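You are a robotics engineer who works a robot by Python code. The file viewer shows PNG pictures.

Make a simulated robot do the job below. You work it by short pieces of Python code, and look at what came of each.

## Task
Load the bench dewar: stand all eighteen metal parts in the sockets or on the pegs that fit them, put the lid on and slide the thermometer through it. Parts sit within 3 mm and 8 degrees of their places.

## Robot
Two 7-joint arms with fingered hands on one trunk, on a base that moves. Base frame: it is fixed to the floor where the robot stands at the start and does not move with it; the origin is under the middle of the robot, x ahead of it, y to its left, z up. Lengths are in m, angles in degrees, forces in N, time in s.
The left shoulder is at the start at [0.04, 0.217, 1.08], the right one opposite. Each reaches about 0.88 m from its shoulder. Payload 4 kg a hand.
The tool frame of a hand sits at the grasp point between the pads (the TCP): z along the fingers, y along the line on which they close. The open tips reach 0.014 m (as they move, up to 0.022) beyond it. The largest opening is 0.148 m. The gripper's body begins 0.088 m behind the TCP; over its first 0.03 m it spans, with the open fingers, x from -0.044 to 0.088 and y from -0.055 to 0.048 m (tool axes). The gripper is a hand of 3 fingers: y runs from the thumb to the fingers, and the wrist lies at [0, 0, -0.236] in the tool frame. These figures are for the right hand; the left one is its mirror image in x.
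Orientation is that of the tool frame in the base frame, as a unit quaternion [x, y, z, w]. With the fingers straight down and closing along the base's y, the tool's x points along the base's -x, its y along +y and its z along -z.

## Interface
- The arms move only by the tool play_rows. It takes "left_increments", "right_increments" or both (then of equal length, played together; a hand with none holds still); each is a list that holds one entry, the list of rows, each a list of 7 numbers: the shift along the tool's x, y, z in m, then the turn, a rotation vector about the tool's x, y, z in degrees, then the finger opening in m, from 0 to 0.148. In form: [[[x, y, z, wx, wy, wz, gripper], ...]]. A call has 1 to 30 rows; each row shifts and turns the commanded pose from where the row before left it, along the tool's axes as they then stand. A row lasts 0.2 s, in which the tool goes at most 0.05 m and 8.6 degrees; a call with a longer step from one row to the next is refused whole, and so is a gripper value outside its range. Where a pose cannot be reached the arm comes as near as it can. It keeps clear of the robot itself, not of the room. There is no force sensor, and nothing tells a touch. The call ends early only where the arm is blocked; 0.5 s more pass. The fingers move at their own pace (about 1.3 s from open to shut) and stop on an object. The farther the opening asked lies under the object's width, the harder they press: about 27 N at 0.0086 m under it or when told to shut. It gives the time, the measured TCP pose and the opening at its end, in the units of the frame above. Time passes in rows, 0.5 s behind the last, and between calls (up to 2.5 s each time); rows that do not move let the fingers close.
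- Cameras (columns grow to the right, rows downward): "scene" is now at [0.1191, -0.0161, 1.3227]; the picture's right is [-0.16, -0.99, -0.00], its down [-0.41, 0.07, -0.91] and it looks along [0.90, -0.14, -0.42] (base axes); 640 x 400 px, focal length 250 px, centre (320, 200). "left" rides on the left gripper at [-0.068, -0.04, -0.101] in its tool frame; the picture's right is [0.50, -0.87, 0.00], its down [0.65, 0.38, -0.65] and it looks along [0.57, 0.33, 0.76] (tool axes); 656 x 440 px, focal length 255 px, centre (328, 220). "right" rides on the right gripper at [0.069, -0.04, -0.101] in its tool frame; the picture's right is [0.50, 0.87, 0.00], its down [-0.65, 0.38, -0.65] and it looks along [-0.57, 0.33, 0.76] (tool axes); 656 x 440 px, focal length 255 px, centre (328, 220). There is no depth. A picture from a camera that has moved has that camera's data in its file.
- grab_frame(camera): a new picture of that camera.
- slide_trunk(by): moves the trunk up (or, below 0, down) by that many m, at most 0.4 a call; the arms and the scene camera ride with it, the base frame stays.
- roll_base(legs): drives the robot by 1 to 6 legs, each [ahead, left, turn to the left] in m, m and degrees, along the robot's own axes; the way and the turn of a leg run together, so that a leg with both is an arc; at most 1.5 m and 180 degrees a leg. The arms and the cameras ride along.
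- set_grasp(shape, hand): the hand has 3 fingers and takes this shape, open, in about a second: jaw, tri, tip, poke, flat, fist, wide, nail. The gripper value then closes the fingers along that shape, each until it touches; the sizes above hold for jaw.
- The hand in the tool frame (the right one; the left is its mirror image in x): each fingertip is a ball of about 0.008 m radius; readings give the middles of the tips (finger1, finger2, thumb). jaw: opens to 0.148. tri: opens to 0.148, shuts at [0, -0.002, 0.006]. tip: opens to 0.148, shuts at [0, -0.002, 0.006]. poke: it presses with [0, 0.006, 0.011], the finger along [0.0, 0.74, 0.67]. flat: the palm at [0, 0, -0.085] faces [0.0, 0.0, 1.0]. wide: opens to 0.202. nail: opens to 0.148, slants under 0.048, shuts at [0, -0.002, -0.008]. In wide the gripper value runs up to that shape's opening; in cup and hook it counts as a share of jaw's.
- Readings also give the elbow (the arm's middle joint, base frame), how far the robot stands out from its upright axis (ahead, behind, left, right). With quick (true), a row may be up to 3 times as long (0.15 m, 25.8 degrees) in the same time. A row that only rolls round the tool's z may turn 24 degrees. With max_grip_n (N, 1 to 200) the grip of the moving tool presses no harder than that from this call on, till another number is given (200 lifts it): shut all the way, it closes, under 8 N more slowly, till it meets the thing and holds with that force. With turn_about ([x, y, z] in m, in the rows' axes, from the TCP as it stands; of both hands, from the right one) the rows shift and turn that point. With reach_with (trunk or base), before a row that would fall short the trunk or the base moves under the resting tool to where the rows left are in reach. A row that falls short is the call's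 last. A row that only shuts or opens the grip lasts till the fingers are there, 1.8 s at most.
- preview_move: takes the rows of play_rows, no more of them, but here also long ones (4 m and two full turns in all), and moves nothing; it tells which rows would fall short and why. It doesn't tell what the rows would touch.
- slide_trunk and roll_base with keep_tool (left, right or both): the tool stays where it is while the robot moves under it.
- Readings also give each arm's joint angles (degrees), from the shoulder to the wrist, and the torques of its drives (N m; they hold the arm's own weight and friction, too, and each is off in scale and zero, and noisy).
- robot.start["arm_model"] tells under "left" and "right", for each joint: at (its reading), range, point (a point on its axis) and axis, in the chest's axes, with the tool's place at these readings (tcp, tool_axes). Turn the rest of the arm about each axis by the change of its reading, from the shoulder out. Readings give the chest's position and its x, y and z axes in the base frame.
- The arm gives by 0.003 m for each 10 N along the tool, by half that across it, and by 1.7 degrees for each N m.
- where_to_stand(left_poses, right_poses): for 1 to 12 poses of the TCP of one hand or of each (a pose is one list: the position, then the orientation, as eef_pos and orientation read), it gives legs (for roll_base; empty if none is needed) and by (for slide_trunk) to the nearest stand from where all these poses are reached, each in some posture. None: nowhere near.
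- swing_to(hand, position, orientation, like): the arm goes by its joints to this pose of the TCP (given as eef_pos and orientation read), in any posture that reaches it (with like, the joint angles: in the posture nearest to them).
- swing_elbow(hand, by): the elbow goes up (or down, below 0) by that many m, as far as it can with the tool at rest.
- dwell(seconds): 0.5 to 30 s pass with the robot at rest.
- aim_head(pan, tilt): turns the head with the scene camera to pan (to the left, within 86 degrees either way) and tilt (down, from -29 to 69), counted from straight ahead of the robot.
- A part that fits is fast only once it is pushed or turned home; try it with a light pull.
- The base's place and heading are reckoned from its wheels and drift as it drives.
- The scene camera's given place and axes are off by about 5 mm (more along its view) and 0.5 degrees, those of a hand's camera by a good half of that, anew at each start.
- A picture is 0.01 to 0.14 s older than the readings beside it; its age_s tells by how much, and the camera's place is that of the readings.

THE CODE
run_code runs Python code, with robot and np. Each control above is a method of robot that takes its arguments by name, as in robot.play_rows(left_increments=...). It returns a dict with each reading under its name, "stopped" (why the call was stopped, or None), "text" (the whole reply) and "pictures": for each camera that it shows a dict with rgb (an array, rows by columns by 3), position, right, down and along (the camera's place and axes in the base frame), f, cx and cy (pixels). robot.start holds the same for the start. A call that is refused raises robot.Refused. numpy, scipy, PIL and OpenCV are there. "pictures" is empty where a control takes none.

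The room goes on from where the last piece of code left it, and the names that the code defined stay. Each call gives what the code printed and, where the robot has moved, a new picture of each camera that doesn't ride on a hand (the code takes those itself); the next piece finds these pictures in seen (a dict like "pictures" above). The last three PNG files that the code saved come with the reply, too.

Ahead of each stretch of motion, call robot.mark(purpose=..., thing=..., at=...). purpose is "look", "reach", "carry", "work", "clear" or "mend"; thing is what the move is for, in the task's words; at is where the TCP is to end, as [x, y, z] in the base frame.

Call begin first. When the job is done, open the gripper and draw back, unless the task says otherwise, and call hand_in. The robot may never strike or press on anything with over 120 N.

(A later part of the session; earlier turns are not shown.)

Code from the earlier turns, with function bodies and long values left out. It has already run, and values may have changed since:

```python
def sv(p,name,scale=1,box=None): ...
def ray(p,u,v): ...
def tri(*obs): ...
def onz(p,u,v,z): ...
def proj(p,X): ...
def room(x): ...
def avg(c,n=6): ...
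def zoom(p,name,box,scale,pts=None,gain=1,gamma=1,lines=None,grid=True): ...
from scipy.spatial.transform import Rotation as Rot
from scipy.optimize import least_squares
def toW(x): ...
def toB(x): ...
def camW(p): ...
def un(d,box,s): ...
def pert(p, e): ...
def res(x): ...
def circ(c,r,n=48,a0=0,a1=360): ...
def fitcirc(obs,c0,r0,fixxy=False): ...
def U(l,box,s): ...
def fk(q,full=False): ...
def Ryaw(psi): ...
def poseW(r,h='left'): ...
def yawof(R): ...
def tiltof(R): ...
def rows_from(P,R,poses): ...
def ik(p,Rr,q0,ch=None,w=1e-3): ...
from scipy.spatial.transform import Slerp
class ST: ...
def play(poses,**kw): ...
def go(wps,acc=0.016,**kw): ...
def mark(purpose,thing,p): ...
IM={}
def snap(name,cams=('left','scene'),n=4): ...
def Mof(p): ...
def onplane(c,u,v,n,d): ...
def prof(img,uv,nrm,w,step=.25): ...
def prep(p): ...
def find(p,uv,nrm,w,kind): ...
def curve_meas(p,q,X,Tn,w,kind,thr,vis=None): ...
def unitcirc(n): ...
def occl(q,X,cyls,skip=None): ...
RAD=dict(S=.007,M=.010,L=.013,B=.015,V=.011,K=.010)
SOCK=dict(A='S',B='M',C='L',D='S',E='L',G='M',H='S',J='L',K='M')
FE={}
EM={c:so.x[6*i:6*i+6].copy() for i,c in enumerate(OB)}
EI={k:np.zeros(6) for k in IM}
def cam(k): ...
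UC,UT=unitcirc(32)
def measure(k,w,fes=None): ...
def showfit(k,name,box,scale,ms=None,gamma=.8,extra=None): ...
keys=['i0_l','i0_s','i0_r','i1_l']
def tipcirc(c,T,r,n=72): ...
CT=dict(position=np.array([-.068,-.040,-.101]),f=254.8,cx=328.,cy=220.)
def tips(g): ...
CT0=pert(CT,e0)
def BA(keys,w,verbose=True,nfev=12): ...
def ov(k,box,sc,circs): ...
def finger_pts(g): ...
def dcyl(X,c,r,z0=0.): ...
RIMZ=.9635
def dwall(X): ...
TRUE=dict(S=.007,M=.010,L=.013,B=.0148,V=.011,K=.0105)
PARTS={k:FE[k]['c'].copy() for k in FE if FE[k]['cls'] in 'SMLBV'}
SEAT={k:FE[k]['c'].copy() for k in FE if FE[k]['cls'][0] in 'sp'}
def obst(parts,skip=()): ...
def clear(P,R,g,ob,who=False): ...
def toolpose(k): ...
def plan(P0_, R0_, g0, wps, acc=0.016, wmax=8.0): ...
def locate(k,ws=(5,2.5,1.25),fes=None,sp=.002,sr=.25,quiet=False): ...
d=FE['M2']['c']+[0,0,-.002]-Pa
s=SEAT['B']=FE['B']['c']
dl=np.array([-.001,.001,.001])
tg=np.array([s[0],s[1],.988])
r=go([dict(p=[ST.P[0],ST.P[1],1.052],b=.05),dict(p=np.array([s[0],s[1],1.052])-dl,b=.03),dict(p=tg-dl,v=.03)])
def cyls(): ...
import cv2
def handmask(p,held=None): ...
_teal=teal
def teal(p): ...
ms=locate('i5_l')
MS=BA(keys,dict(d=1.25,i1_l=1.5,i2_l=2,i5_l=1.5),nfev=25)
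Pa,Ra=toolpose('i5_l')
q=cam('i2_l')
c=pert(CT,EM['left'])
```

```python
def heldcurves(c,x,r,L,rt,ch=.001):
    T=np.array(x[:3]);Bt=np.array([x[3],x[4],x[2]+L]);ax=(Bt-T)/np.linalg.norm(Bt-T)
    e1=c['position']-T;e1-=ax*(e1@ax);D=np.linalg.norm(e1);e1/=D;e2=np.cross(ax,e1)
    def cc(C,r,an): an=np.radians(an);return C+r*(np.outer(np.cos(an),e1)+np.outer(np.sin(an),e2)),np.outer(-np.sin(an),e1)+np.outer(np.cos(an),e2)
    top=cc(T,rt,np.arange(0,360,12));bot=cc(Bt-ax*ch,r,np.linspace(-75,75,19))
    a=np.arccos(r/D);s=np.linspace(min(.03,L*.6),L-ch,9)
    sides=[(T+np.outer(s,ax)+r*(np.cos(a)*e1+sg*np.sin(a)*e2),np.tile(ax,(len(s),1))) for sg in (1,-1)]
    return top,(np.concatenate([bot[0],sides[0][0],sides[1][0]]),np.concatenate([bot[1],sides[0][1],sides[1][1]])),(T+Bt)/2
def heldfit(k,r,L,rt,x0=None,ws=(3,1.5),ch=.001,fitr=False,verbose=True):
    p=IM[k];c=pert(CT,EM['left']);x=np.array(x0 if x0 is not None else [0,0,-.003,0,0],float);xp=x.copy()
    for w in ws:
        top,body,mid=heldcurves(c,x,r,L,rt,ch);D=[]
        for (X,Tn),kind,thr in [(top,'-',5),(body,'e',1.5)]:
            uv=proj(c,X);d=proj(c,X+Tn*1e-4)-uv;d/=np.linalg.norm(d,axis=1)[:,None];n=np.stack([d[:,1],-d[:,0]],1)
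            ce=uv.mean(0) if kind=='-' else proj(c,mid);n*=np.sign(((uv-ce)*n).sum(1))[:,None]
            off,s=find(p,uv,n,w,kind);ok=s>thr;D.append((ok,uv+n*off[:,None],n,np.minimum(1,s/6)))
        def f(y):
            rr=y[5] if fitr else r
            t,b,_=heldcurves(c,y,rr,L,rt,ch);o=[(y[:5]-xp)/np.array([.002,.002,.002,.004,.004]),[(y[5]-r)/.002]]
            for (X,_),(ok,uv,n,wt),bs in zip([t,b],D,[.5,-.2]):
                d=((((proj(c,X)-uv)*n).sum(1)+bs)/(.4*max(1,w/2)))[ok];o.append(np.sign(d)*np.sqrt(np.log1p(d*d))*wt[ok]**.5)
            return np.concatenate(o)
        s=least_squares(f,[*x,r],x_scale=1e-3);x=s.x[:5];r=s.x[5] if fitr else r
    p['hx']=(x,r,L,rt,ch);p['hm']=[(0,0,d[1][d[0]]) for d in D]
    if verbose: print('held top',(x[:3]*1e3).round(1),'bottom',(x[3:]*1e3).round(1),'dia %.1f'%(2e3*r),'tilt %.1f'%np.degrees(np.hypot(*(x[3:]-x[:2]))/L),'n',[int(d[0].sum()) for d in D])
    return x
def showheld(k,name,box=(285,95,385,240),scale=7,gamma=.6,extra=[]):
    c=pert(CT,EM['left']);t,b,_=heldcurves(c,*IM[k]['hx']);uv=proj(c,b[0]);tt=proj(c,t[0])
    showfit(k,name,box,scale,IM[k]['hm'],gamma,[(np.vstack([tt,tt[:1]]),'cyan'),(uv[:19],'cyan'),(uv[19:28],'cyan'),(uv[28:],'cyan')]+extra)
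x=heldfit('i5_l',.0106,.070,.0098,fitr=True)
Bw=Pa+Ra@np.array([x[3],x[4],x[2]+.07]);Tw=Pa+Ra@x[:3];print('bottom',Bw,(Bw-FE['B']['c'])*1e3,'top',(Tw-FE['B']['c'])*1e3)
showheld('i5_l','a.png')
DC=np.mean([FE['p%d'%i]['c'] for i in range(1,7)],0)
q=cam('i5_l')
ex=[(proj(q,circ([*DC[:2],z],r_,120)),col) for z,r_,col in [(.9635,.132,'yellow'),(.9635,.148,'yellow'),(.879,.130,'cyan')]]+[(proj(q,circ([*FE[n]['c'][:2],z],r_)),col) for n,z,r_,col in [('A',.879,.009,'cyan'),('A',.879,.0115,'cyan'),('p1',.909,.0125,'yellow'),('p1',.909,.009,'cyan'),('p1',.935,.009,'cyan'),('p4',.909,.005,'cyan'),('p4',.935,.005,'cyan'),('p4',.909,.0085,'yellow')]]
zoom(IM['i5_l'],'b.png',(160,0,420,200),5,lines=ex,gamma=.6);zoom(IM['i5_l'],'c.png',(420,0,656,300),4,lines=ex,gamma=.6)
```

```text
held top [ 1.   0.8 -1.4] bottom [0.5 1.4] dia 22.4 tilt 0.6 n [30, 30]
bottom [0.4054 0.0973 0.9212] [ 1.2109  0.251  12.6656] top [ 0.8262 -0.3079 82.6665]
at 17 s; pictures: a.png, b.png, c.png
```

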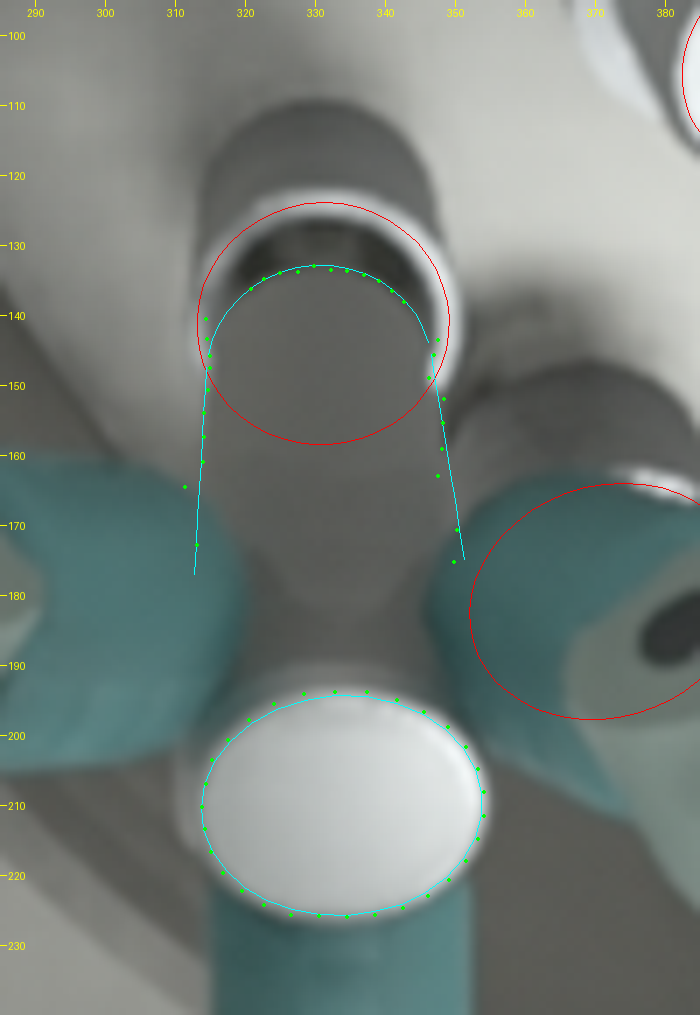

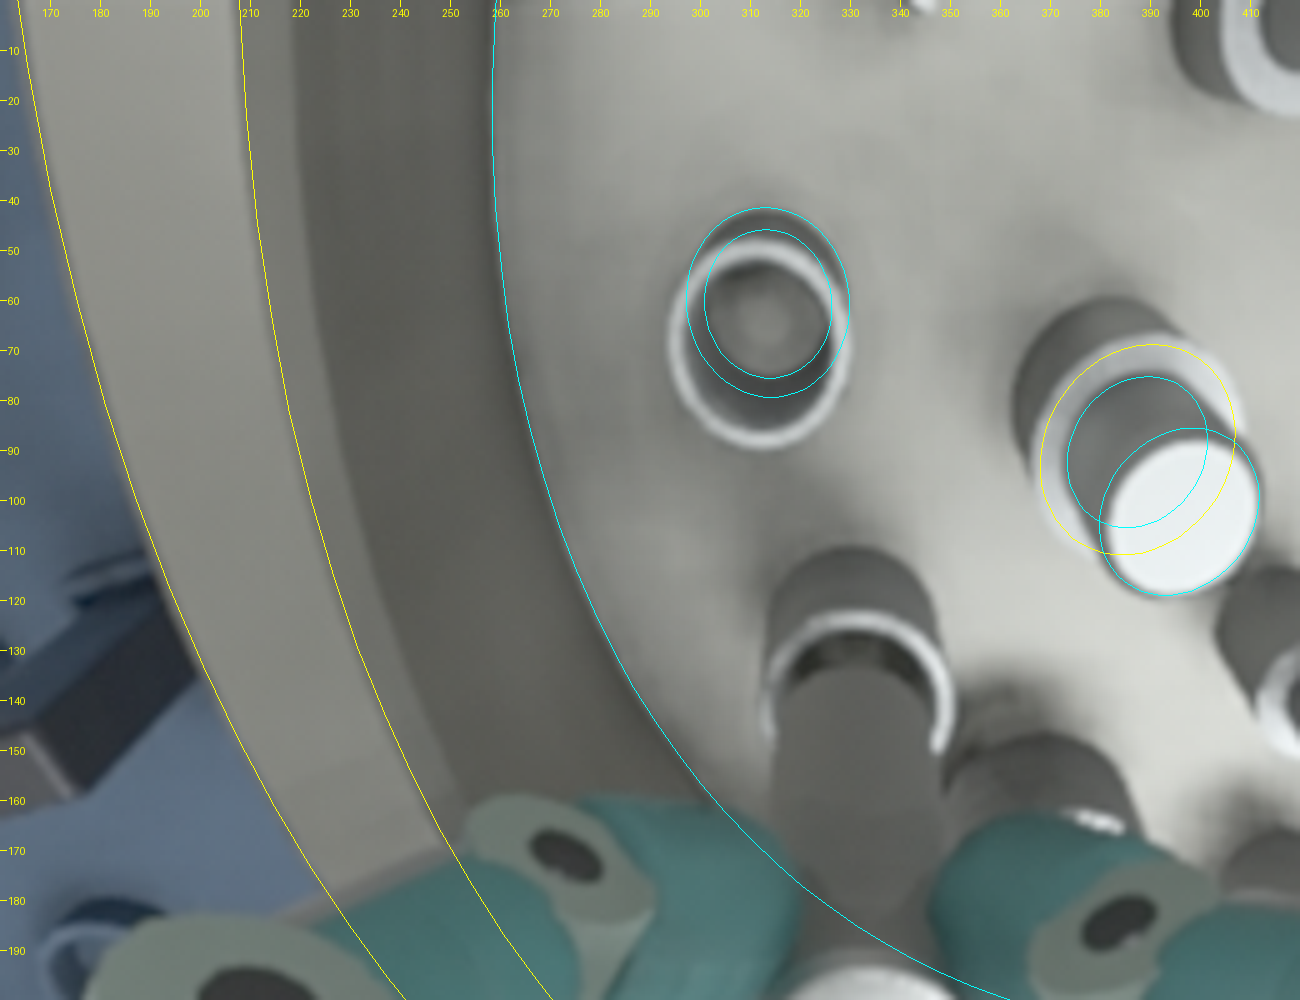

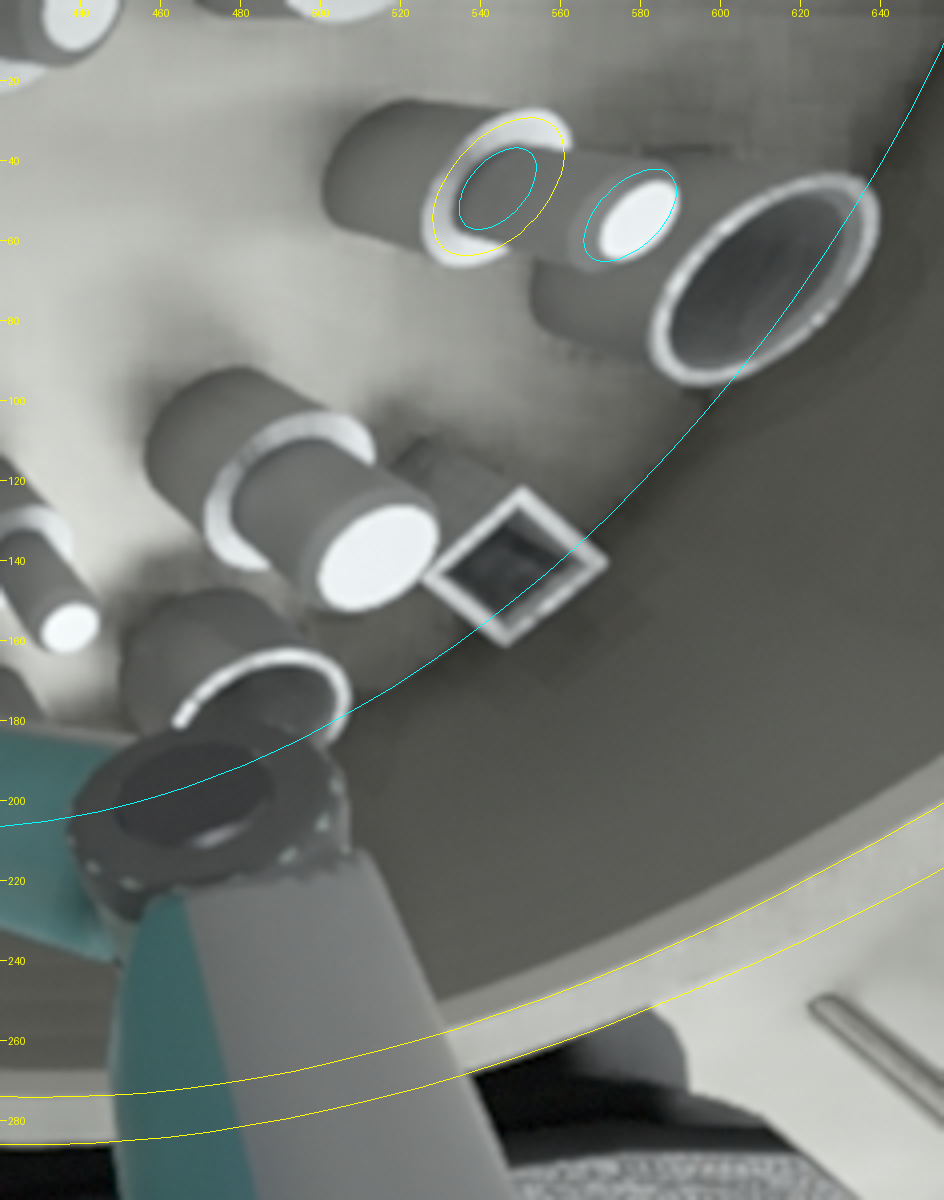

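```python
def heldfit(k,r,L,rt,x0=None,ws=(3,1.5),ch=.001,fitr=False,verbose=True,sz=.0004):
    p=IM[k];c=pert(CT,EM['left']);x=np.array(x0 if x0 is not None else [0,0,-.003,0,0],float);xp=x.copy();r0,rt0=r,rt
    for w in ws:
        top,body,mid=heldcurves(c,x,r,L,rt,ch);D=[]
        for (X,Tn),kind,thr in [(top,'-',5),(body,'e',1.5)]:
            uv=proj(c,X);d=proj(c,X+Tn*1e-4)-uv;d/=np.linalg.norm(d,axis=1)[:,None];n=np.stack([d[:,1],-d[:,0]],1)
            ce=uv.mean(0) if kind=='-' else proj(c,mid);n*=np.sign(((uv-ce)*n).sum(1))[:,None]
            off,s=find(p,uv,n,w,kind);ok=s>thr;D.append((ok,uv+n*off[:,None],n,np.minimum(1,s/6)))
        def f(y):
            t,b,_=heldcurves(c,y,y[5],L,y[6],ch);o=[(y[:5]-xp)/np.array([.002,.002,sz,.004,.004]),[(y[5]-r0)/(.002 if fitr else .0001),(y[6]-rt0)/.0006]]
            for (X,_),(ok,uv,n,wt),bs in zip([t,b],D,[.5,0]):
                d=((((proj(c,X)-uv)*n).sum(1)+bs)/(.4*max(1,w/2)))[ok];o.append(np.sign(d)*np.sqrt(np.log1p(d*d))*wt[ok]**.5)
            return np.concatenate(o)
        s=least_squares(f,[*x,r,rt],x_scale=1e-3);x=s.x[:5];r=s.x[5];rt=s.x[6]
    p['hx']=(x,r,L,rt,ch);p['hm']=[(0,0,d[1][d[0]]) for d in D]
    if verbose: print('held top',(x[:3]*1e3).round(1),'bottom',(x[3:]*1e3).round(1),'dia %.1f %.1f'%(2e3*r,2e3*rt),'tilt %.1f'%np.degrees(np.hypot(*(x[3:]-x[:2]))/L),'n',[int(d[0].sum()) for d in D])
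    return x
x=heldfit('i5_l',.011,.070,.0098,[0,0,-.0034,0,0],fitr=True)
Bw=Pa+Ra@np.array([x[3],x[4],x[2]+.07]);Tw=Pa+Ra@x[:3];d=FE['B']['c']-Bw;print('bottom',Bw,-d*1e3,'top',(Tw-FE['B']['c'])*1e3)
p1=ST.P+[d[0],d[1],-.006];p2=ST.P+d+[0,0,-.005]
r=play([(p1,ST.R,ST.g),((p1+p2)/2,ST.R,ST.g),(p2,ST.R,ST.g)])
snap('i6');IM['i6_l']['held']=(.011,.067);locate('i6_l');Pa,Ra=toolpose('i6_l');print(Pa,(Pa-ST.P)*1e3)
x=heldfit('i6_l',.011,.070,.0098,x);Bw=Pa+Ra@np.array([x[3],x[4],x[2]+.07]);Tw=Pa+Ra@x[:3];print('bottom',(Bw-FE['B']['c'])*1e3,'top',(Tw-FE['B']['c'])*1e3)
showheld('i6_l','a.png');zoom(IM['i6_l'],'b.png',(200,60,470,280),4,gamma=.6)
```

```text
held top [-0.4  0.  -3.4] bottom [-0.2  1. ] dia 21.9 19.1 tilt 0.8 n [30, 29]
bottom [0.4062 0.0971 0.9232] [ 1.985   0.0257 14.6223] top [ 2.351  -0.6781 84.6243]
rows 3 t 17.6 stop None P [0.4032 0.0987 0.9706] err mm [0.1 2.7 3.2] yaw 14.8 rot err [-0.15  0.06 -0.15] grip 0.0198 q [113.5, 30.9, -95.1, 116.9, -102.3, 105.7, -23.9] chest z 1.0802
i6_l EI [ 0.7 -0.7 -2.1] [ 0.01 -0.06  0.02] n 13 346 mad 0.16
[0.4038 0.0972 0.9707] [0.7132 1.2327 3.2736]
held top [-0.5  0.  -3.5] bottom [-0.6  0.1] dia 22.1 19.1 tilt 0.2 n [30, 30]
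bottom [ 0.289   0.3192 -4.4397] top [ 0.0468  0.3523 65.5601]
at 18 s; pictures: scene, a.png, b.png
```

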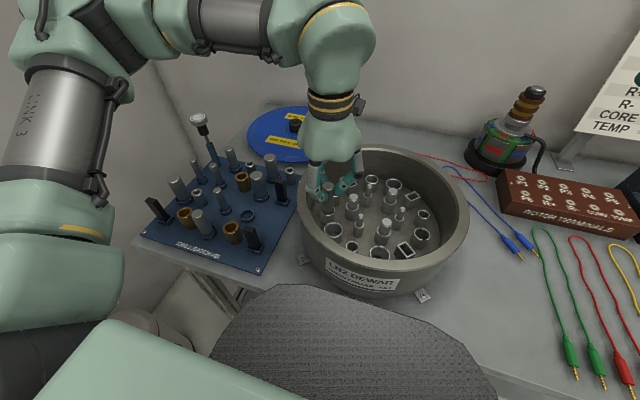

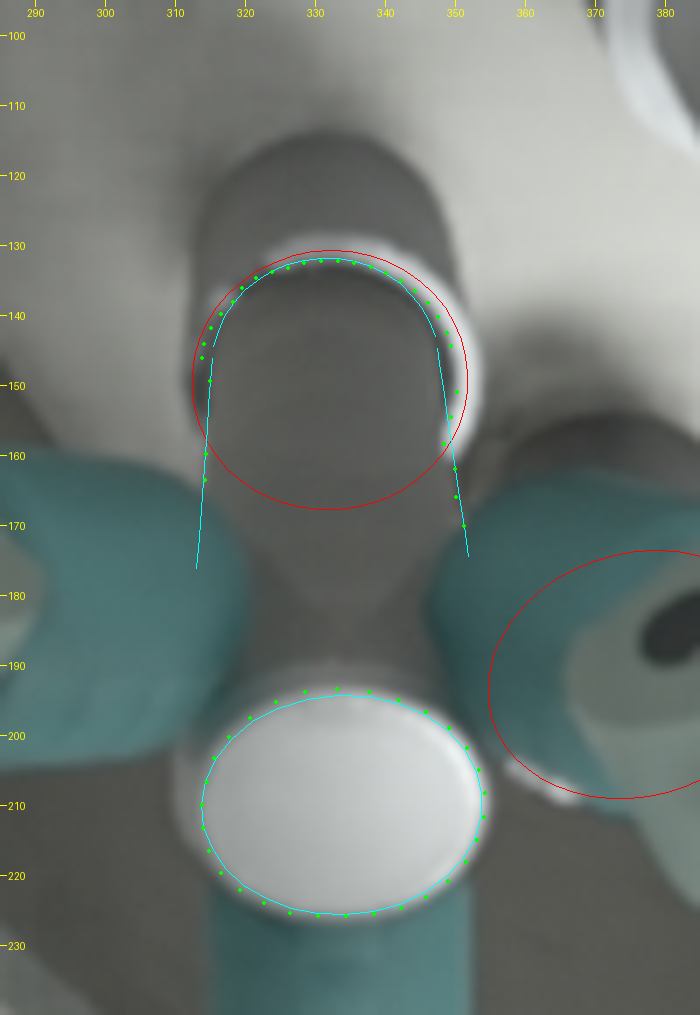

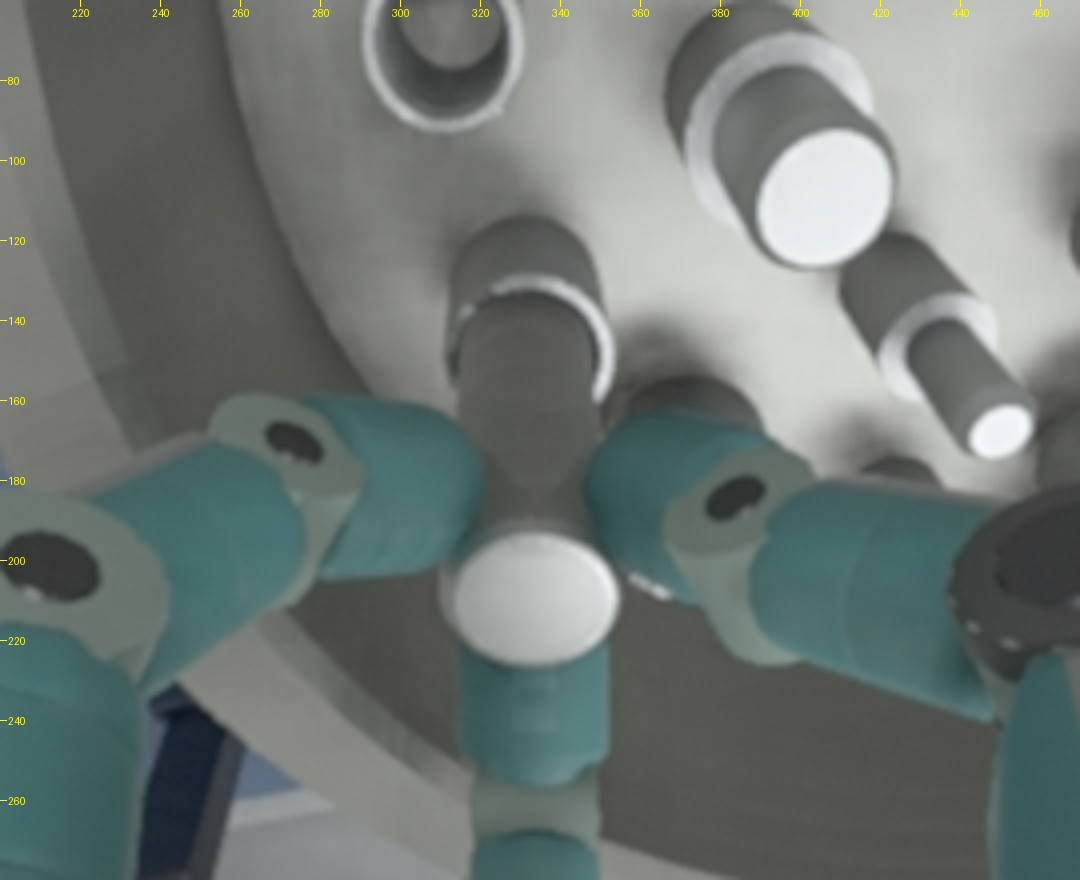

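```python
def rectpts(c,a,b,ang,n=5,m=.7):
    ca,sa=np.cos(np.radians(ang)),np.sin(np.radians(ang));u=np.array([ca,sa,0]);v=np.array([-sa,ca,0]);t=np.linspace(-m,m,n)
    X=np.concatenate([c+np.outer(t*a,u)+s*b*v for s in(1,-1)]+[c+np.outer(t*b,v)+s*a*u for s in(1,-1)])
    return X,np.concatenate([np.tile(u,(2*n,1)),np.tile(v,(2*n,1))])
def rectline(c,a,b,ang):
    ca,sa=np.cos(np.radians(ang)),np.sin(np.radians(ang));u=np.array([ca,sa,0]);v=np.array([-sa,ca,0])
    return np.array([c+s*a*u+t*b*v for s,t in[(1,1),(1,-1),(-1,-1),(-1,1),(1,1)]])
def corners(k,pts,z): 
    X=np.array([onz(cam(k),u,v,z) for u,v in pts]);e=np.roll(X,-1,0)-X
    print(k,X.mean(0),(np.linalg.norm(e,axis=1)*1e3).round(1),(np.degrees(np.arctan2(e[:,1],e[:,0]))%180).round(1));return X
corners('i5_l',U([(521,497),(597,562),(505,636),(432,578)],(420,0),4),.9086)
corners('i0_l',U([(1103,305),(1155,325),(1129,376),(1073,355)],(150,0),4),.9086)
corners('i0_l',U([(590,139),(662,160),(651,220),(581,199)],(150,0),4),.9086)
corners('i0_s',U([(770,396),(836,359),(878,396),(813,427)],(295,140),7),.9086)
corners('i0_s',U([(340,275),(390,260),(432,312),(384,327)],(295,140),7),.9086)
corners('i0_s',U([(717,737),(772,711),(836,792),(787,821)],(295,140),7),.9086)
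corners('i0_l',U([(386,553),(412,532),(437,553),(410,575)],(150,0),4),.927)
corners('i5_l',[(143.5,150.5),(165,145),(176,159),(152,165)],.927)
zoom(IM['i5_l'],'a.png',(40,100,290,320),5,gamma=.55);zoom(IM['i2_l'],'b.png',(350,0,500,300),4,gamma=.55)
for nm,ang,pts in [('f1',150,[(272.8,171.3),(212,202)]),('th',270,[(384,184.5),(469,200)])]:
    a=np.radians(ang);rad=np.array([np.cos(a),np.sin(a),0]);n=np.array([-np.sin(a),np.cos(a),0])
    if n@CT['position']<0:n=-n
    for (u,v),d in zip(pts,[.0095,.0105]):
        X=onplane(CT0,u,v,n,d);print(nm,d,round(X@rad,4),round(X[2],4))
```

```text
i5_l [ 0.3613 -0.0582  0.9086] [24.1 17.3 23.5 17.1] [ 44.9 134.4  44.5 136.4]
i0_l [ 0.3614 -0.059   0.9086] [21.7 18.  24.  18. ] [ 42.3 133.8  42.1 126.6]
i0_l [0.4944 0.0715 0.9086] [24.3 17.5 24.4 17.2] [ 46.2 135.4  45.3 135.1]
i0_s [ 0.493  -0.0603  0.9086] [27.7 17.4 25.3 15.6] [140.9  47.5 136.8  56.3]
i0_s [0.4952 0.0727 0.9086] [17.7 26.  16.6 26.1] [130.8  43.1 130.9  45.4]
i0_s [ 0.3613 -0.0584  0.9086] [17.3 25.4 15.9 26.4] [134.1  42.1 137.7  45.2]
i0_l [0.4341 0.2111 0.927 ] [14.8 12.  15.6 12.2] [95.1 14.  96.  10. ]
i5_l [0.4342 0.2109 0.927 ] [16.5 10.7 19.1 10.9] [ 88.3   3.1  88.5 169.3]
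f1 0.0095 0.0343 -0.0095
f1 0.0105 0.048 -0.04
th 0.0095 0.0273 -0.0136
th 0.0105 0.049 -0.0396
at 18 s; pictures: a.png, b.png
```

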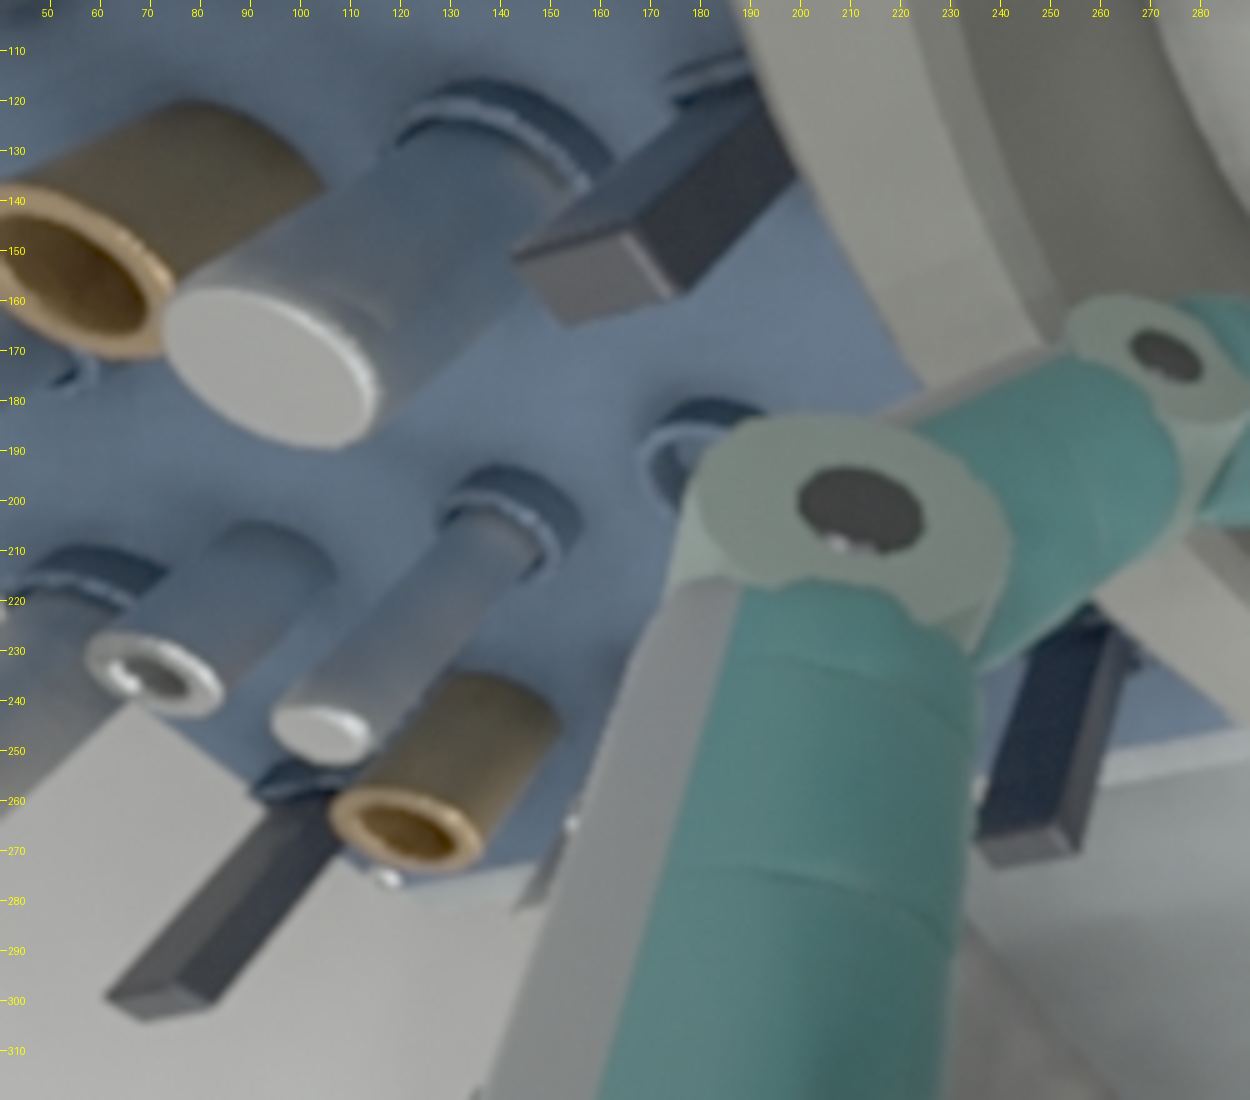

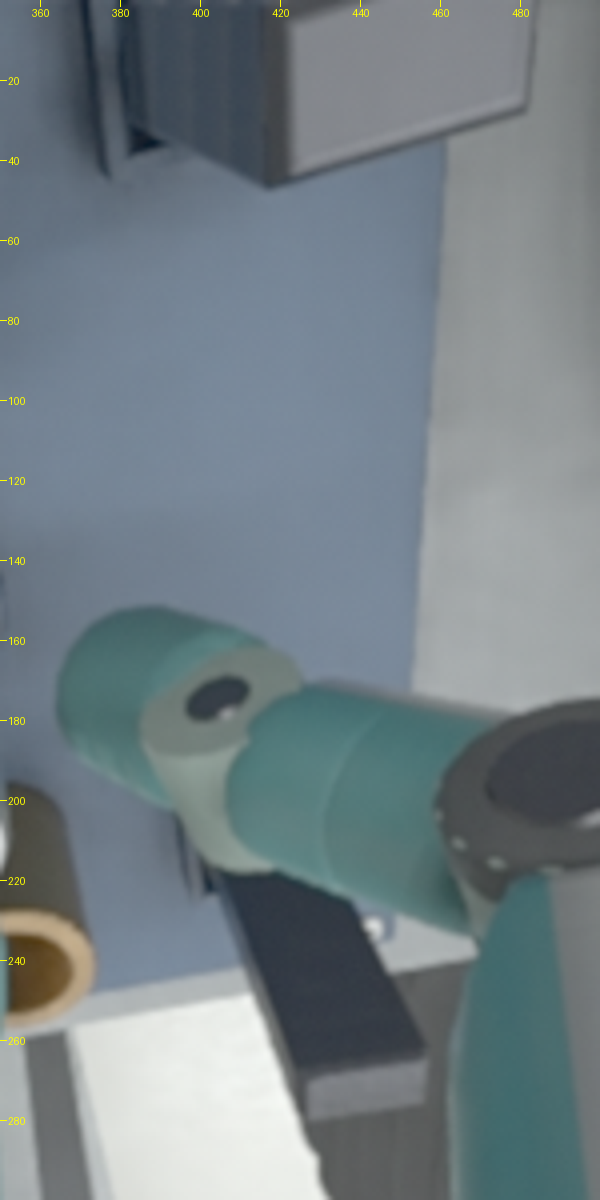

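```python
dz=0.8800-Bw[2]
r=go([dict(p=ST.P+[0,-.0005,dz],v=.012)])
snap('i7');IM['i7_l']['held']=(.011,.067);locate('i7_l');Pa,Ra=toolpose('i7_l');print(Pa,(Pa-ST.P)*1e3)
x=heldfit('i7_l',.011,.070,.0096,x);print('top',Pa+Ra@x[:3]-FE['B']['c'])
zoom(IM['i7_l'],'a.png',(120,40,520,330),3,gamma=.6);zoom(IM['i7_s'],'b.png',(280,130,420,260),7,gamma=.7)
TRUE.update(S=.008,M=.011,L=.014,B=.0148,V=.0112,K=.0115)
def finger_pts(g):
    out=[];k=(g-.036)/2
    for ang,th_ in [(150,0),(30,0),(270,1)]:
        a=np.radians(ang);rad=np.array([np.cos(a),np.sin(a),0])
        ch=[(.026+k,.0062,.0085),((.036 if th_ else .042)+.85*k,-.013 if th_ else -.010,.009),(.0545+.55*k,-.041,.0105),(.035+.1*k,-.088,.012)]
        for A_,B_ in zip(ch[:-1],ch[1:]):
            for t in np.linspace(0,1,8):
                r_,z_,w_=np.array(A_)*(1-t)+np.array(B_)*t;out.append([*(rad*r_+[0,0,z_]),w_])
    for r_,n in [(0,1),(.018,6),(.036,12)]:
        for a in np.linspace(0,2*np.pi,n,endpoint=False): out.append([r_*np.cos(a),r_*np.sin(a),-.098,.014])
    out.append([-.08,-.047,-.112,.024]);out.append([-.05,-.03,-.12,.01])
    return np.array(out)
def dwall(X):
    dr=np.abs(np.hypot(X[:,0]-DC[0],X[:,1]-DC[1])-.140)-.007;dz=X[:,2]-RIMZ+.003
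    return np.where((dr>0)&(dz>0),np.hypot(dr,dz),np.maximum(dr,dz))-.003
for k in FE:
    if k in PARTS: PARTS[k]=FE[k]['c'].copy()
    if k in SEAT: SEAT[k]=FE[k]['c'].copy()
PARTS['K2']=np.array([.434,.2115,.927])
SEAT['F']=np.array([.3613,-.0584,.9086]);SEAT['L']=np.array([.4944,.0718,.9086]);SEAT['I']=np.array([.493,-.0597,.9086])
psis=np.arange(-60,141,7.5)
print('   ',psis.astype(int))
for k,c in SEAT.items():
    if k[0]=='p':continue
    g=2*TRUE[SOCK.get(k,'K')]+.005
    print(k,SOCK.get(k,'K'),np.array([int(round(clear(np.array([c[0],c[1],.948]),Ryaw(ps),g,obst({}))*1e3)) for ps in psis]))
```

```text
rows 3 t 18.7 stop None P [0.4041 0.0977 0.9466] err mm [1.  2.2 3.3] yaw 14.8 rot err [-0.19  0.17 -0.15] grip 0.0198 q [110.9, 31.0, -96.1, 118.4, -104.5, 103.5, -21.6] chest z 1.0802
i7_l EI [ 0.9  0.5 -1.2] [-0.04 -0.03  0.11] n 8 211 mad 0.18
[0.4038 0.0971 0.9465] [0.7058 1.5507 3.2813]
held top [-0.6 -0.1 -3.6] bottom [-1.8 -0.1] dia 22.1 19.2 tilt 1.0 n [30, 15]
top [0.0002 0.0001 0.0416]
    [-60 -52 -45 -37 -30 -22 -15  -7   0   7  15  22  30  37  45  52  60  67  75  82  90  97 105 112 120 127 135]
A S [-8 -7 -6 -4 -2  1  4  1 -2 -4 -6 -8 -9 -9 -9 -9 -8 -7 -6 -4 -2  1  4  5  2  1 -1]
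B M [-10 -10 -10 -10 -10  -9  -8  -6  -4  -1   2  -1  -4  -6  -8 -10 -10 -10 -10 -10 -10  -9  -8  -6  -4  -1   2]
C L [ -6  -8 -10 -11 -12 -13 -13 -13 -12 -11 -10  -8  -6  -3   0  -3  -6  -8 -10 -11 -12 -13 -13 -13 -12 -11 -10]
D S [ 2  5  3  0 -2 -5 -6 -8 -9 -9 -9 -9 -9 -8 -6 -4 -2  1  3  0 -2 -5 -6 -8 -9 -9 -9]
G M [  1  -1  -3  -4  -5  -6  -6  -5  -5  -4  -3  -1   1   3   2  -1  -4  -7  -8 -10 -10 -10 -10 -10 -10 -10  -8]
H S [-2  1  4  4  2  0 -1 -2 -3 -4 -4 -4 -3 -2 -1  1  2  5  3  0 -2 -4 -6 -8 -9 -9 -9]
J L [-12 -13 -13 -13 -12 -11 -10  -8  -6  -2   1   1  -1  -3  -5  -6  -7  -7  -7  -7  -7  -6  -5  -3  -1   2   0]
K M [ -4  -6  -8  -9 -10 -10 -10 -10 -10  -9  -8  -6  -3   0   3   3   1  -1  -3  -4  -5  -5  -5  -5  -5  -4  -2]
E L [ -7  -6  -5  -3  -1   2   0  -3  -6  -8 -10 -11 -12 -13 -13 -13 -12 -11 -10  -8  -6  -3   0  -3  -6  -8 -10]
F K [ -5  -6  -6  -6  -5  -4  -3  -1   1   3   2  -1  -4  -7  -9 -10 -10 -11 -11 -11 -10 -10  -8  -7  -4  -1   2]
I K [-10 -10  -9  -7  -4  -1   2   3   0  -2  -3  -5  -5  -6  -6  -6  -5  -4  -3  -1   1   3   1  -2  -4  -7  -9]
L K [ -4  -1   2  -1  -4  -7  -9 -10 -10 -10 -11 -10 -10 -10  -8  -6  -4  -1   2   3   0  -1  -3  -4  -5  -6  -6]
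at 19 s; pictures: scene, a.png, b.png
```

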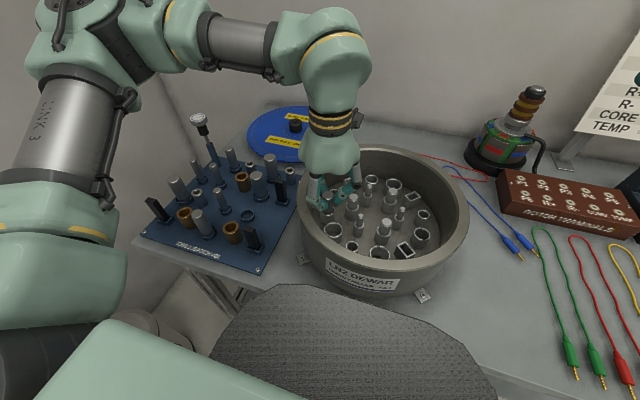

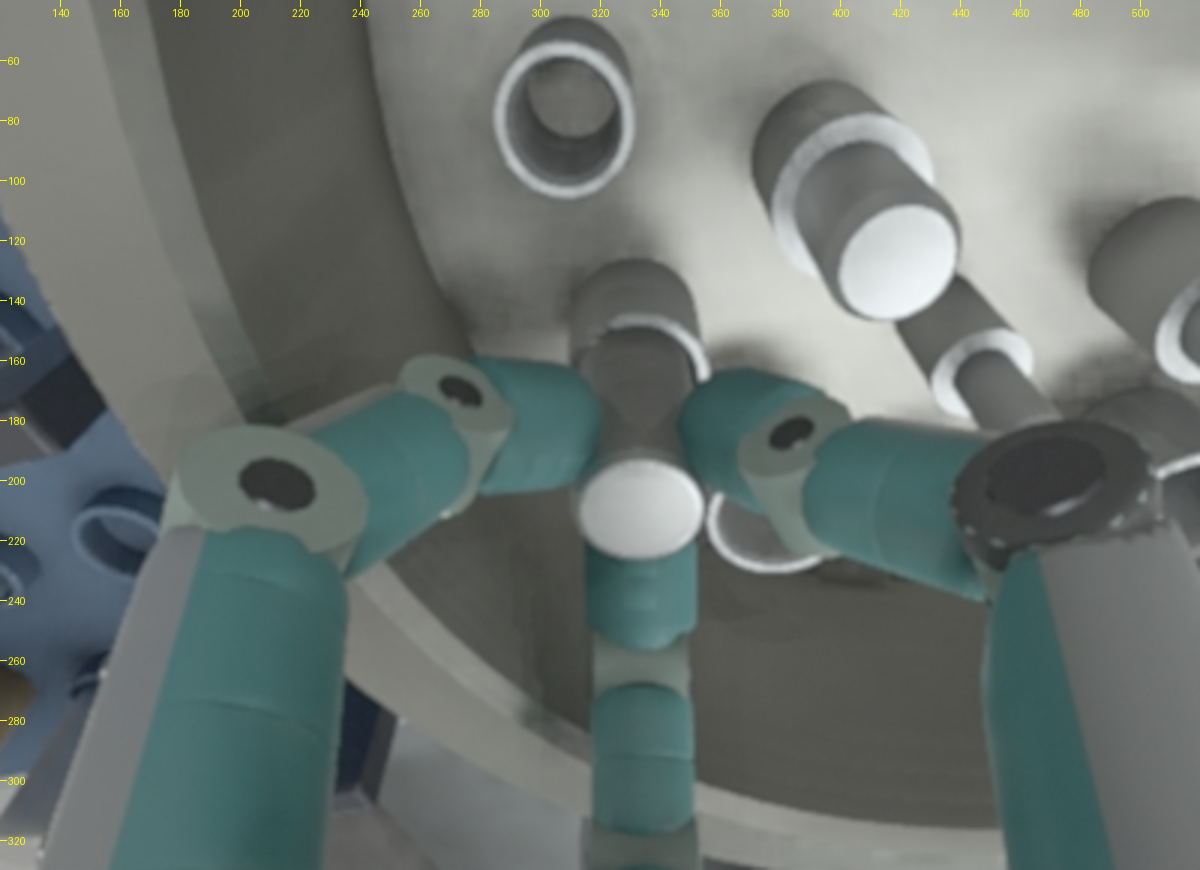

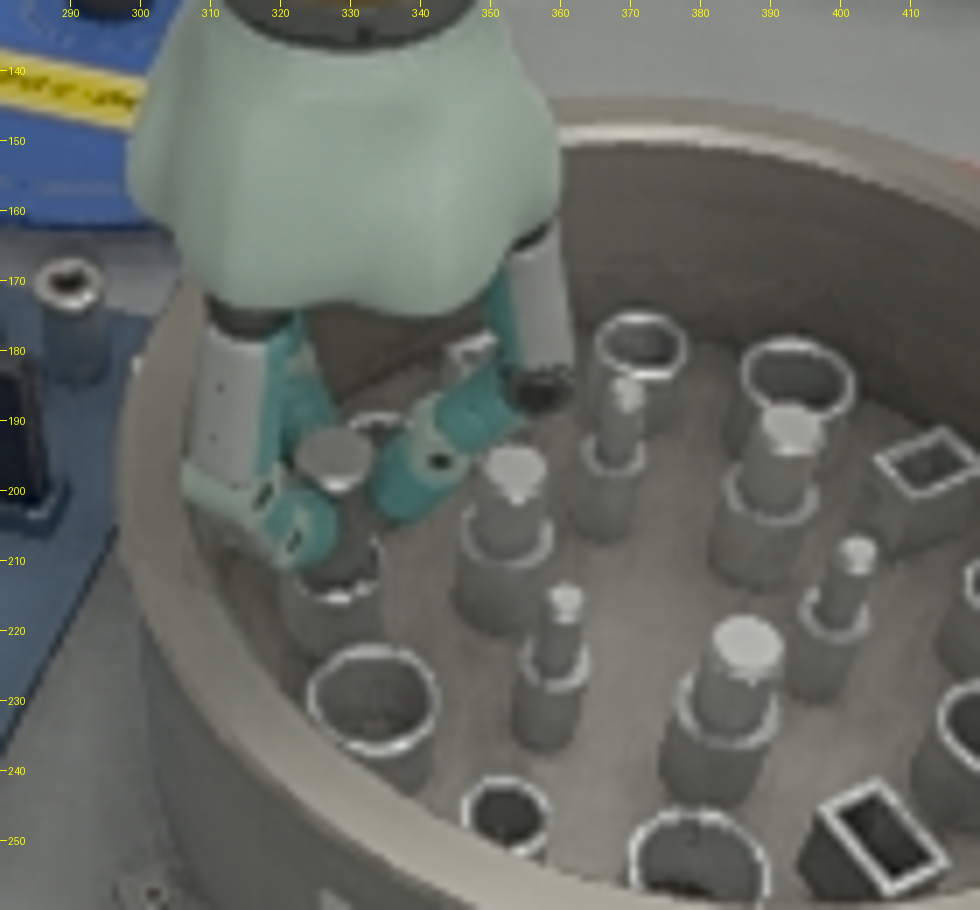

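```python
PLACE=dict(A=[-15,110],C=[45],D=[-52,75],E=[-20,105],G=[39],H=[-41,68],J=[19,129],K=[49],F=[15,135],I=[-15,105],L=[-45,75])
KP={('F',15):60,('F',135):180,('I',105):60,('I',-15):-60,('L',-45):0,('L',75):120}
pl=[k for k in PARTS if k[0] in 'SMLK'];psg=np.arange(-60,181,7.5)
def pregrip(k): return round(2*TRUE[k[0]]+.012,4) if k[0]!='K' else .032
CLR={}
for k in pl:
    for ps in psg:
        F=finger_pts(pregrip(k));X=PARTS[k]+[0,0,-.003]+F[:,:3]@Ryaw(ps).T
        d={n:(dcyl(X,*v)-F[:,3]).min() for n,v in obst(PARTS,[k]).items()};d['wall']=(dwall(X)-F[:,3]).min()
        CLR[k,ps]={n:v for n,v in d.items() if v<.012}
beam=[(0,15,frozenset(),frozenset(),[])]
cy=lambda a:(abs(a)/45)**2
for step in range(11):
    nb={}
    for cost,psi,done,used,seq in beam:
        for k in pl:
            if k in done: continue
            cl={ps:min([v for n,v in CLR[k,ps].items() if n not in done]+[.012]) for ps in psg}
            for s in PLACE:
                if s in used or SOCK.get(s,'K')!=k[0]: continue
                for pp in PLACE[s]:
                    opts=[KP[s,pp]] if k[0]=='K' else psg
                    c,ps=min((cy(ps-psi)+cy(pp-ps)+(.012-cl[ps])*400+(50 if cl[ps]<.005 else 0),ps) for ps in opts)
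                    if k[0]=='K' and step<4: c+=3
                    key=(done|{k},used|{s},pp)
                    if key not in nb or nb[key][0]>cost+c: nb[key]=(cost+c,pp,key[0],key[1],seq+[(k,float(ps),round(float(cl[ps])*1e3),s,pp)])
    beam=sorted(nb.values(),key=lambda b:b[0])[:400]
for b in beam[:3]: print(round(b[0],1),b[4])
```

```text
7.0 [('L3', 37.5, 12, 'C', 45), ('M3', 45.0, 12, 'K', 49), ('S3', 60.0, 12, 'D', 75), ('L1', 90.0, 12, 'E', 105), ('S2', 105.0, 12, 'A', 110), ('K1', 120.0, 12, 'L', 75), ('K2', 60.0, 12, 'F', 15), ('L2', 15.0, 12, 'J', 19), ('M1', 15.0, 8, 'G', 39), ('S1', 45.0, 10, 'H', 68), ('K3', 60.0, 12, 'I', 105)]
7.1 [('L2', 0.0, 12, 'J', 19), ('L3', 37.5, 12, 'C', 45), ('M3', 45.0, 12, 'K', 49), ('S3', 60.0, 12, 'H', 68), ('K2', 60.0, 12, 'I', 105), ('L1', 105.0, 12, 'E', 105), ('S2', 105.0, 12, 'A', 110), ('K1', 120.0, 12, 'L', 75), ('K3', 60.0, 12, 'F', 15), ('M1', 15.0, 8, 'G', 39), ('S1', 45.0, 10, 'D', 75)]
7.3 [('L2', 0.0, 12, 'J', 19), ('M3', 30.0, 12, 'G', 39), ('L3', 45.0, 12, 'C', 45), ('S3', 60.0, 12, 'D', 75), ('K2', 60.0, 12, 'I', 105), ('L1', 105.0, 12, 'E', 105), ('S2', 105.0, 12, 'A', 110), ('K1', 120.0, 12, 'L', 75), ('K3', 60.0, 12, 'F', 15), ('M1', 15.0, 8, 'K', 49), ('S1', 45.0, 10, 'H', 68)]
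at 19 s; pictures: none, as the robot has not moved
```

```python
ORDER=beam[0][4];PLACED={}
BIAS=[]
def addbias(k):
    Pa,Ra=toolpose(k);c=IM[k]['cmd'];d=Pa-c[0];BIAS.append((c[0].copy(),d));
    print('tool',Pa,'bias mm',(d*1e3).round(1),'rot',np.degrees(Rot.from_matrix(Ra@c[1].T).as_rotvec()).round(2));return Pa,Ra
for k in ['i2_l','i5_l','i7_l']: addbias(k)
def bias(p):
    w=np.array([1/(np.linalg.norm(p-b[0])**2+.05**2)**2*1.1**i for i,b in enumerate(BIAS)]);return (w[:,None]*np.array([b[1] for b in BIAS])).sum(0)/w.sum()
def allobst(skip=()):
    o=obst(PARTS,skip)
    for s,(c,r) in PLACED.items():
        if s not in skip:o['in'+s]=(c,r,0)
    return o
def checkpath(poses,held=None,skip=(),g0=None):
    ob=allobst(skip);P,R=ST.P.copy(),ST.R;g=ST.g if g0 is None else g0;Pf=P.copy();worst=[];wh=[]
    for i,(p,Rr,gg) in enumerate(poses+[poses[-1]]*2):
        sl=Slerp([0,1],Rot.from_matrix([R,Rr]))
        for t in (.25,.5,.75,1):
            Pf+=(P+(p-P)*t-Pf)*.28;Rt=sl(t).as_matrix();A=Pf+bias(Pf)
            d,who=clear(A,Rt,2*held[0] if held else gg,ob,True);worst.append((round(float(d)*1e3,1),who,i))
            if held:
                X=A+np.outer(np.linspace(0,held[1],10),Rt[:,2]);X=np.concatenate([X+held[0]*u for u in UC[::4]])
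                dd={k:dcyl(X,*v).min() for k,v in ob.items()};dd['wall']=dwall(X).min();k=min(dd,key=dd.get);wh.append((round(float(dd[k])*1e3,1),k,i))
        P,R=p,Rr
    n=len(worst);f=lambda L:[min(L[:n//3]),min(L[n//3:2*n//3]),min(L[2*n//3:])]
    print('clear fingers',f(worst),('part',f(wh)) if held else '');return min(worst)[0],(min(wh)[0] if held else 1)
NAME=dict(S='thin pin',M='middle pin',L='thick pin',K='key',B='brass bush',V='steel sleeve')
cnt=[10]
def look(held=None,cams=('left','scene'),skip=None):
    cnt[0]+=1;n='i%d'%cnt[0];snap(n,cams,3);k=n+'_l';IM[k]['held']=held
    EI[k]=np.zeros(6);IM[k]['ms']=locate(k,fes=[f for f in FE if f!=skip]);return k
def to_pick(k,psi,grel,prev,zt=1.002,dry=False,depth=.003):
    tg=PARTS[k]+[0,0,-depth];c=tg-bias(tg);g=pregrip(k)
    if abs(g-grel)<.0032: g=max(g,grel) if grel>=g else grel+.0032
    wps=[dict(p=[ST.P[0],ST.P[1],zt],b=.022),dict(p=[c[0],c[1],zt],R=Ryaw(psi),g=g,gat=.1,b=.045),dict(p=c+[0,0,.02],b=.01),dict(p=c,v=.02)]
    poses=plan(ST.P,ST.R,grel,wps);a,_=checkpath(poses)
    if dry: return
    assert a>-1.5
    i=next(i for i,p in enumerate(poses) if p[0][2]>zt-.015)
    mark('reach',NAME[k[0]],tg)
    return play([(ST.P,ST.R,grel)]+poses)
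def topfit(k,n,ws=(5,2.5,1.5)):
    f=FE[n];p=IM[k];q=cam(k);c=f['c'].copy();r=RAD[f['cls']]
    p2=dict(p);p2['mask']=_teal(p)
    for w in ws:
        ok,uv,nr=curve_meas(p2,q,c+r*UC,UT,w,'-',5)
        def g(y):
            d=((((proj(q,np.array([y[0],y[1],c[2]])+y[2]*UC)-uv)*nr).sum(1)+.5)/(.3*max(1,w/2)))[ok];return np.r_[np.sign(d)*np.sqrt(np.log1p(d*d)),(y[2]-RAD[f['cls']])/.0003]
        s=least_squares(g,[c[0],c[1],r],x_scale=1e-3);c[:2]=s.x[:2];r=s.x[2]
    print(n,'top',c,'vs map',((c-f['c'])*1e3).round(1),'dia %.1f'%(2e3*r),int(ok.sum()));return c,r,uv[ok]
def at_pick(n,depth=.003):
    k=look();Pa,Ra=addbias(k);c,r,uv=topfit(k,n);ST.corr=c+[0,0,-depth]-Pa;ST.k=k;print('correction mm',(ST.corr*1e3).round(1))
    showfit(k,'a.png',(130,20,530,310),3,IM[k]['ms']+[(0,0,uv)],extra=[(proj(cam(k),circ(c,r)),'cyan')])
def placed(s,cls,z=.949):
    c=np.array([*SEAT[s][:2],z]);PLACED[s]=(c,TRUE[cls])
_cyls=cyls
def cyls():
    d=_cyls()
    for s,(c,r) in PLACED.items(): d['in'+s]=(c,r,.88)
    return d
placed('B','M')
mark('clear','middle pin',ST.P);play([(ST.P,ST.R,.027)])
def to_pick(k,psi,zt=1.002,dry=False,depth=.003):
    tg=PARTS[k]+[0,0,-depth];c=tg-bias(tg);g=pregrip(k);grel=ST.g
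    if abs(g-grel)<.0032: g=grel if grel>=g-.001 else grel+.0032
    wps=[dict(p=[ST.P[0],ST.P[1],zt],b=.022),dict(p=[c[0],c[1],zt],R=Ryaw(psi),g=g,gat=.1,b=.045),dict(p=c+[0,0,.02],b=.01),dict(p=c,v=.02)]
    poses=plan(ST.P,ST.R,grel,wps);a,_=checkpath(poses)
    if dry: return
    assert a>-1.5
    mark('reach',NAME[k[0]],tg)
    return play(poses)
r=to_pick('L3',37.5);at_pick('L3')
```

```text
tool [0.3718 0.264  0.9257] bias mm [-0.4  0.5  2.2] rot [-0.23  0.04 -0.14]
tool [0.4062 0.0962 0.9898] bias mm [1.1 0.2 2.8] rot [-0.12 -0.06 -0.13]
tool [0.4038 0.0971 0.9465] bias mm [0.7 1.6 3.3] rot [-0.14  0.04 -0.1 ]
rows 1 t 19.7 stop None P [0.404  0.0979 0.9461] err mm [0.9 2.4 2.8] yaw 14.8 rot err [-0.15  0.06 -0.15] grip 0.0234 q [110.8, 31.0, -96.1, 118.5, -104.6, 103.5, -21.6] chest z 1.0802
clear fingers [(1.5, 'inB', 0), (24.0, 'wall', 4), (5.1, 'L3', 9)] 
rows 10 t 22.3 stop None P [0.4335 0.2666 0.9227] err mm [-0.7  1.2  1. ] yaw 37.2 rot err [ 0.07  0.32 -0.25] grip 0.042 q [113.8, 54.0, -106.2, 115.6, -109.6, 105.7, -26.8] chest z 1.0785
i11_l EI [-0.4 -2.3 -0.2] [-0.17  0.24  0.02] n 8 192 mad 0.35
tool [0.4337 0.2668 0.9234] bias mm [-0.4  1.4  1.7] rot [0.   0.41 0.01]
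L3 top [0.4341 0.266  0.927 ] vs map [0.3 0.1 0. ] dia 24.7 17
correction mm [ 0.4 -0.8  0.6]
at 22 s; pictures: scene, a.png
```

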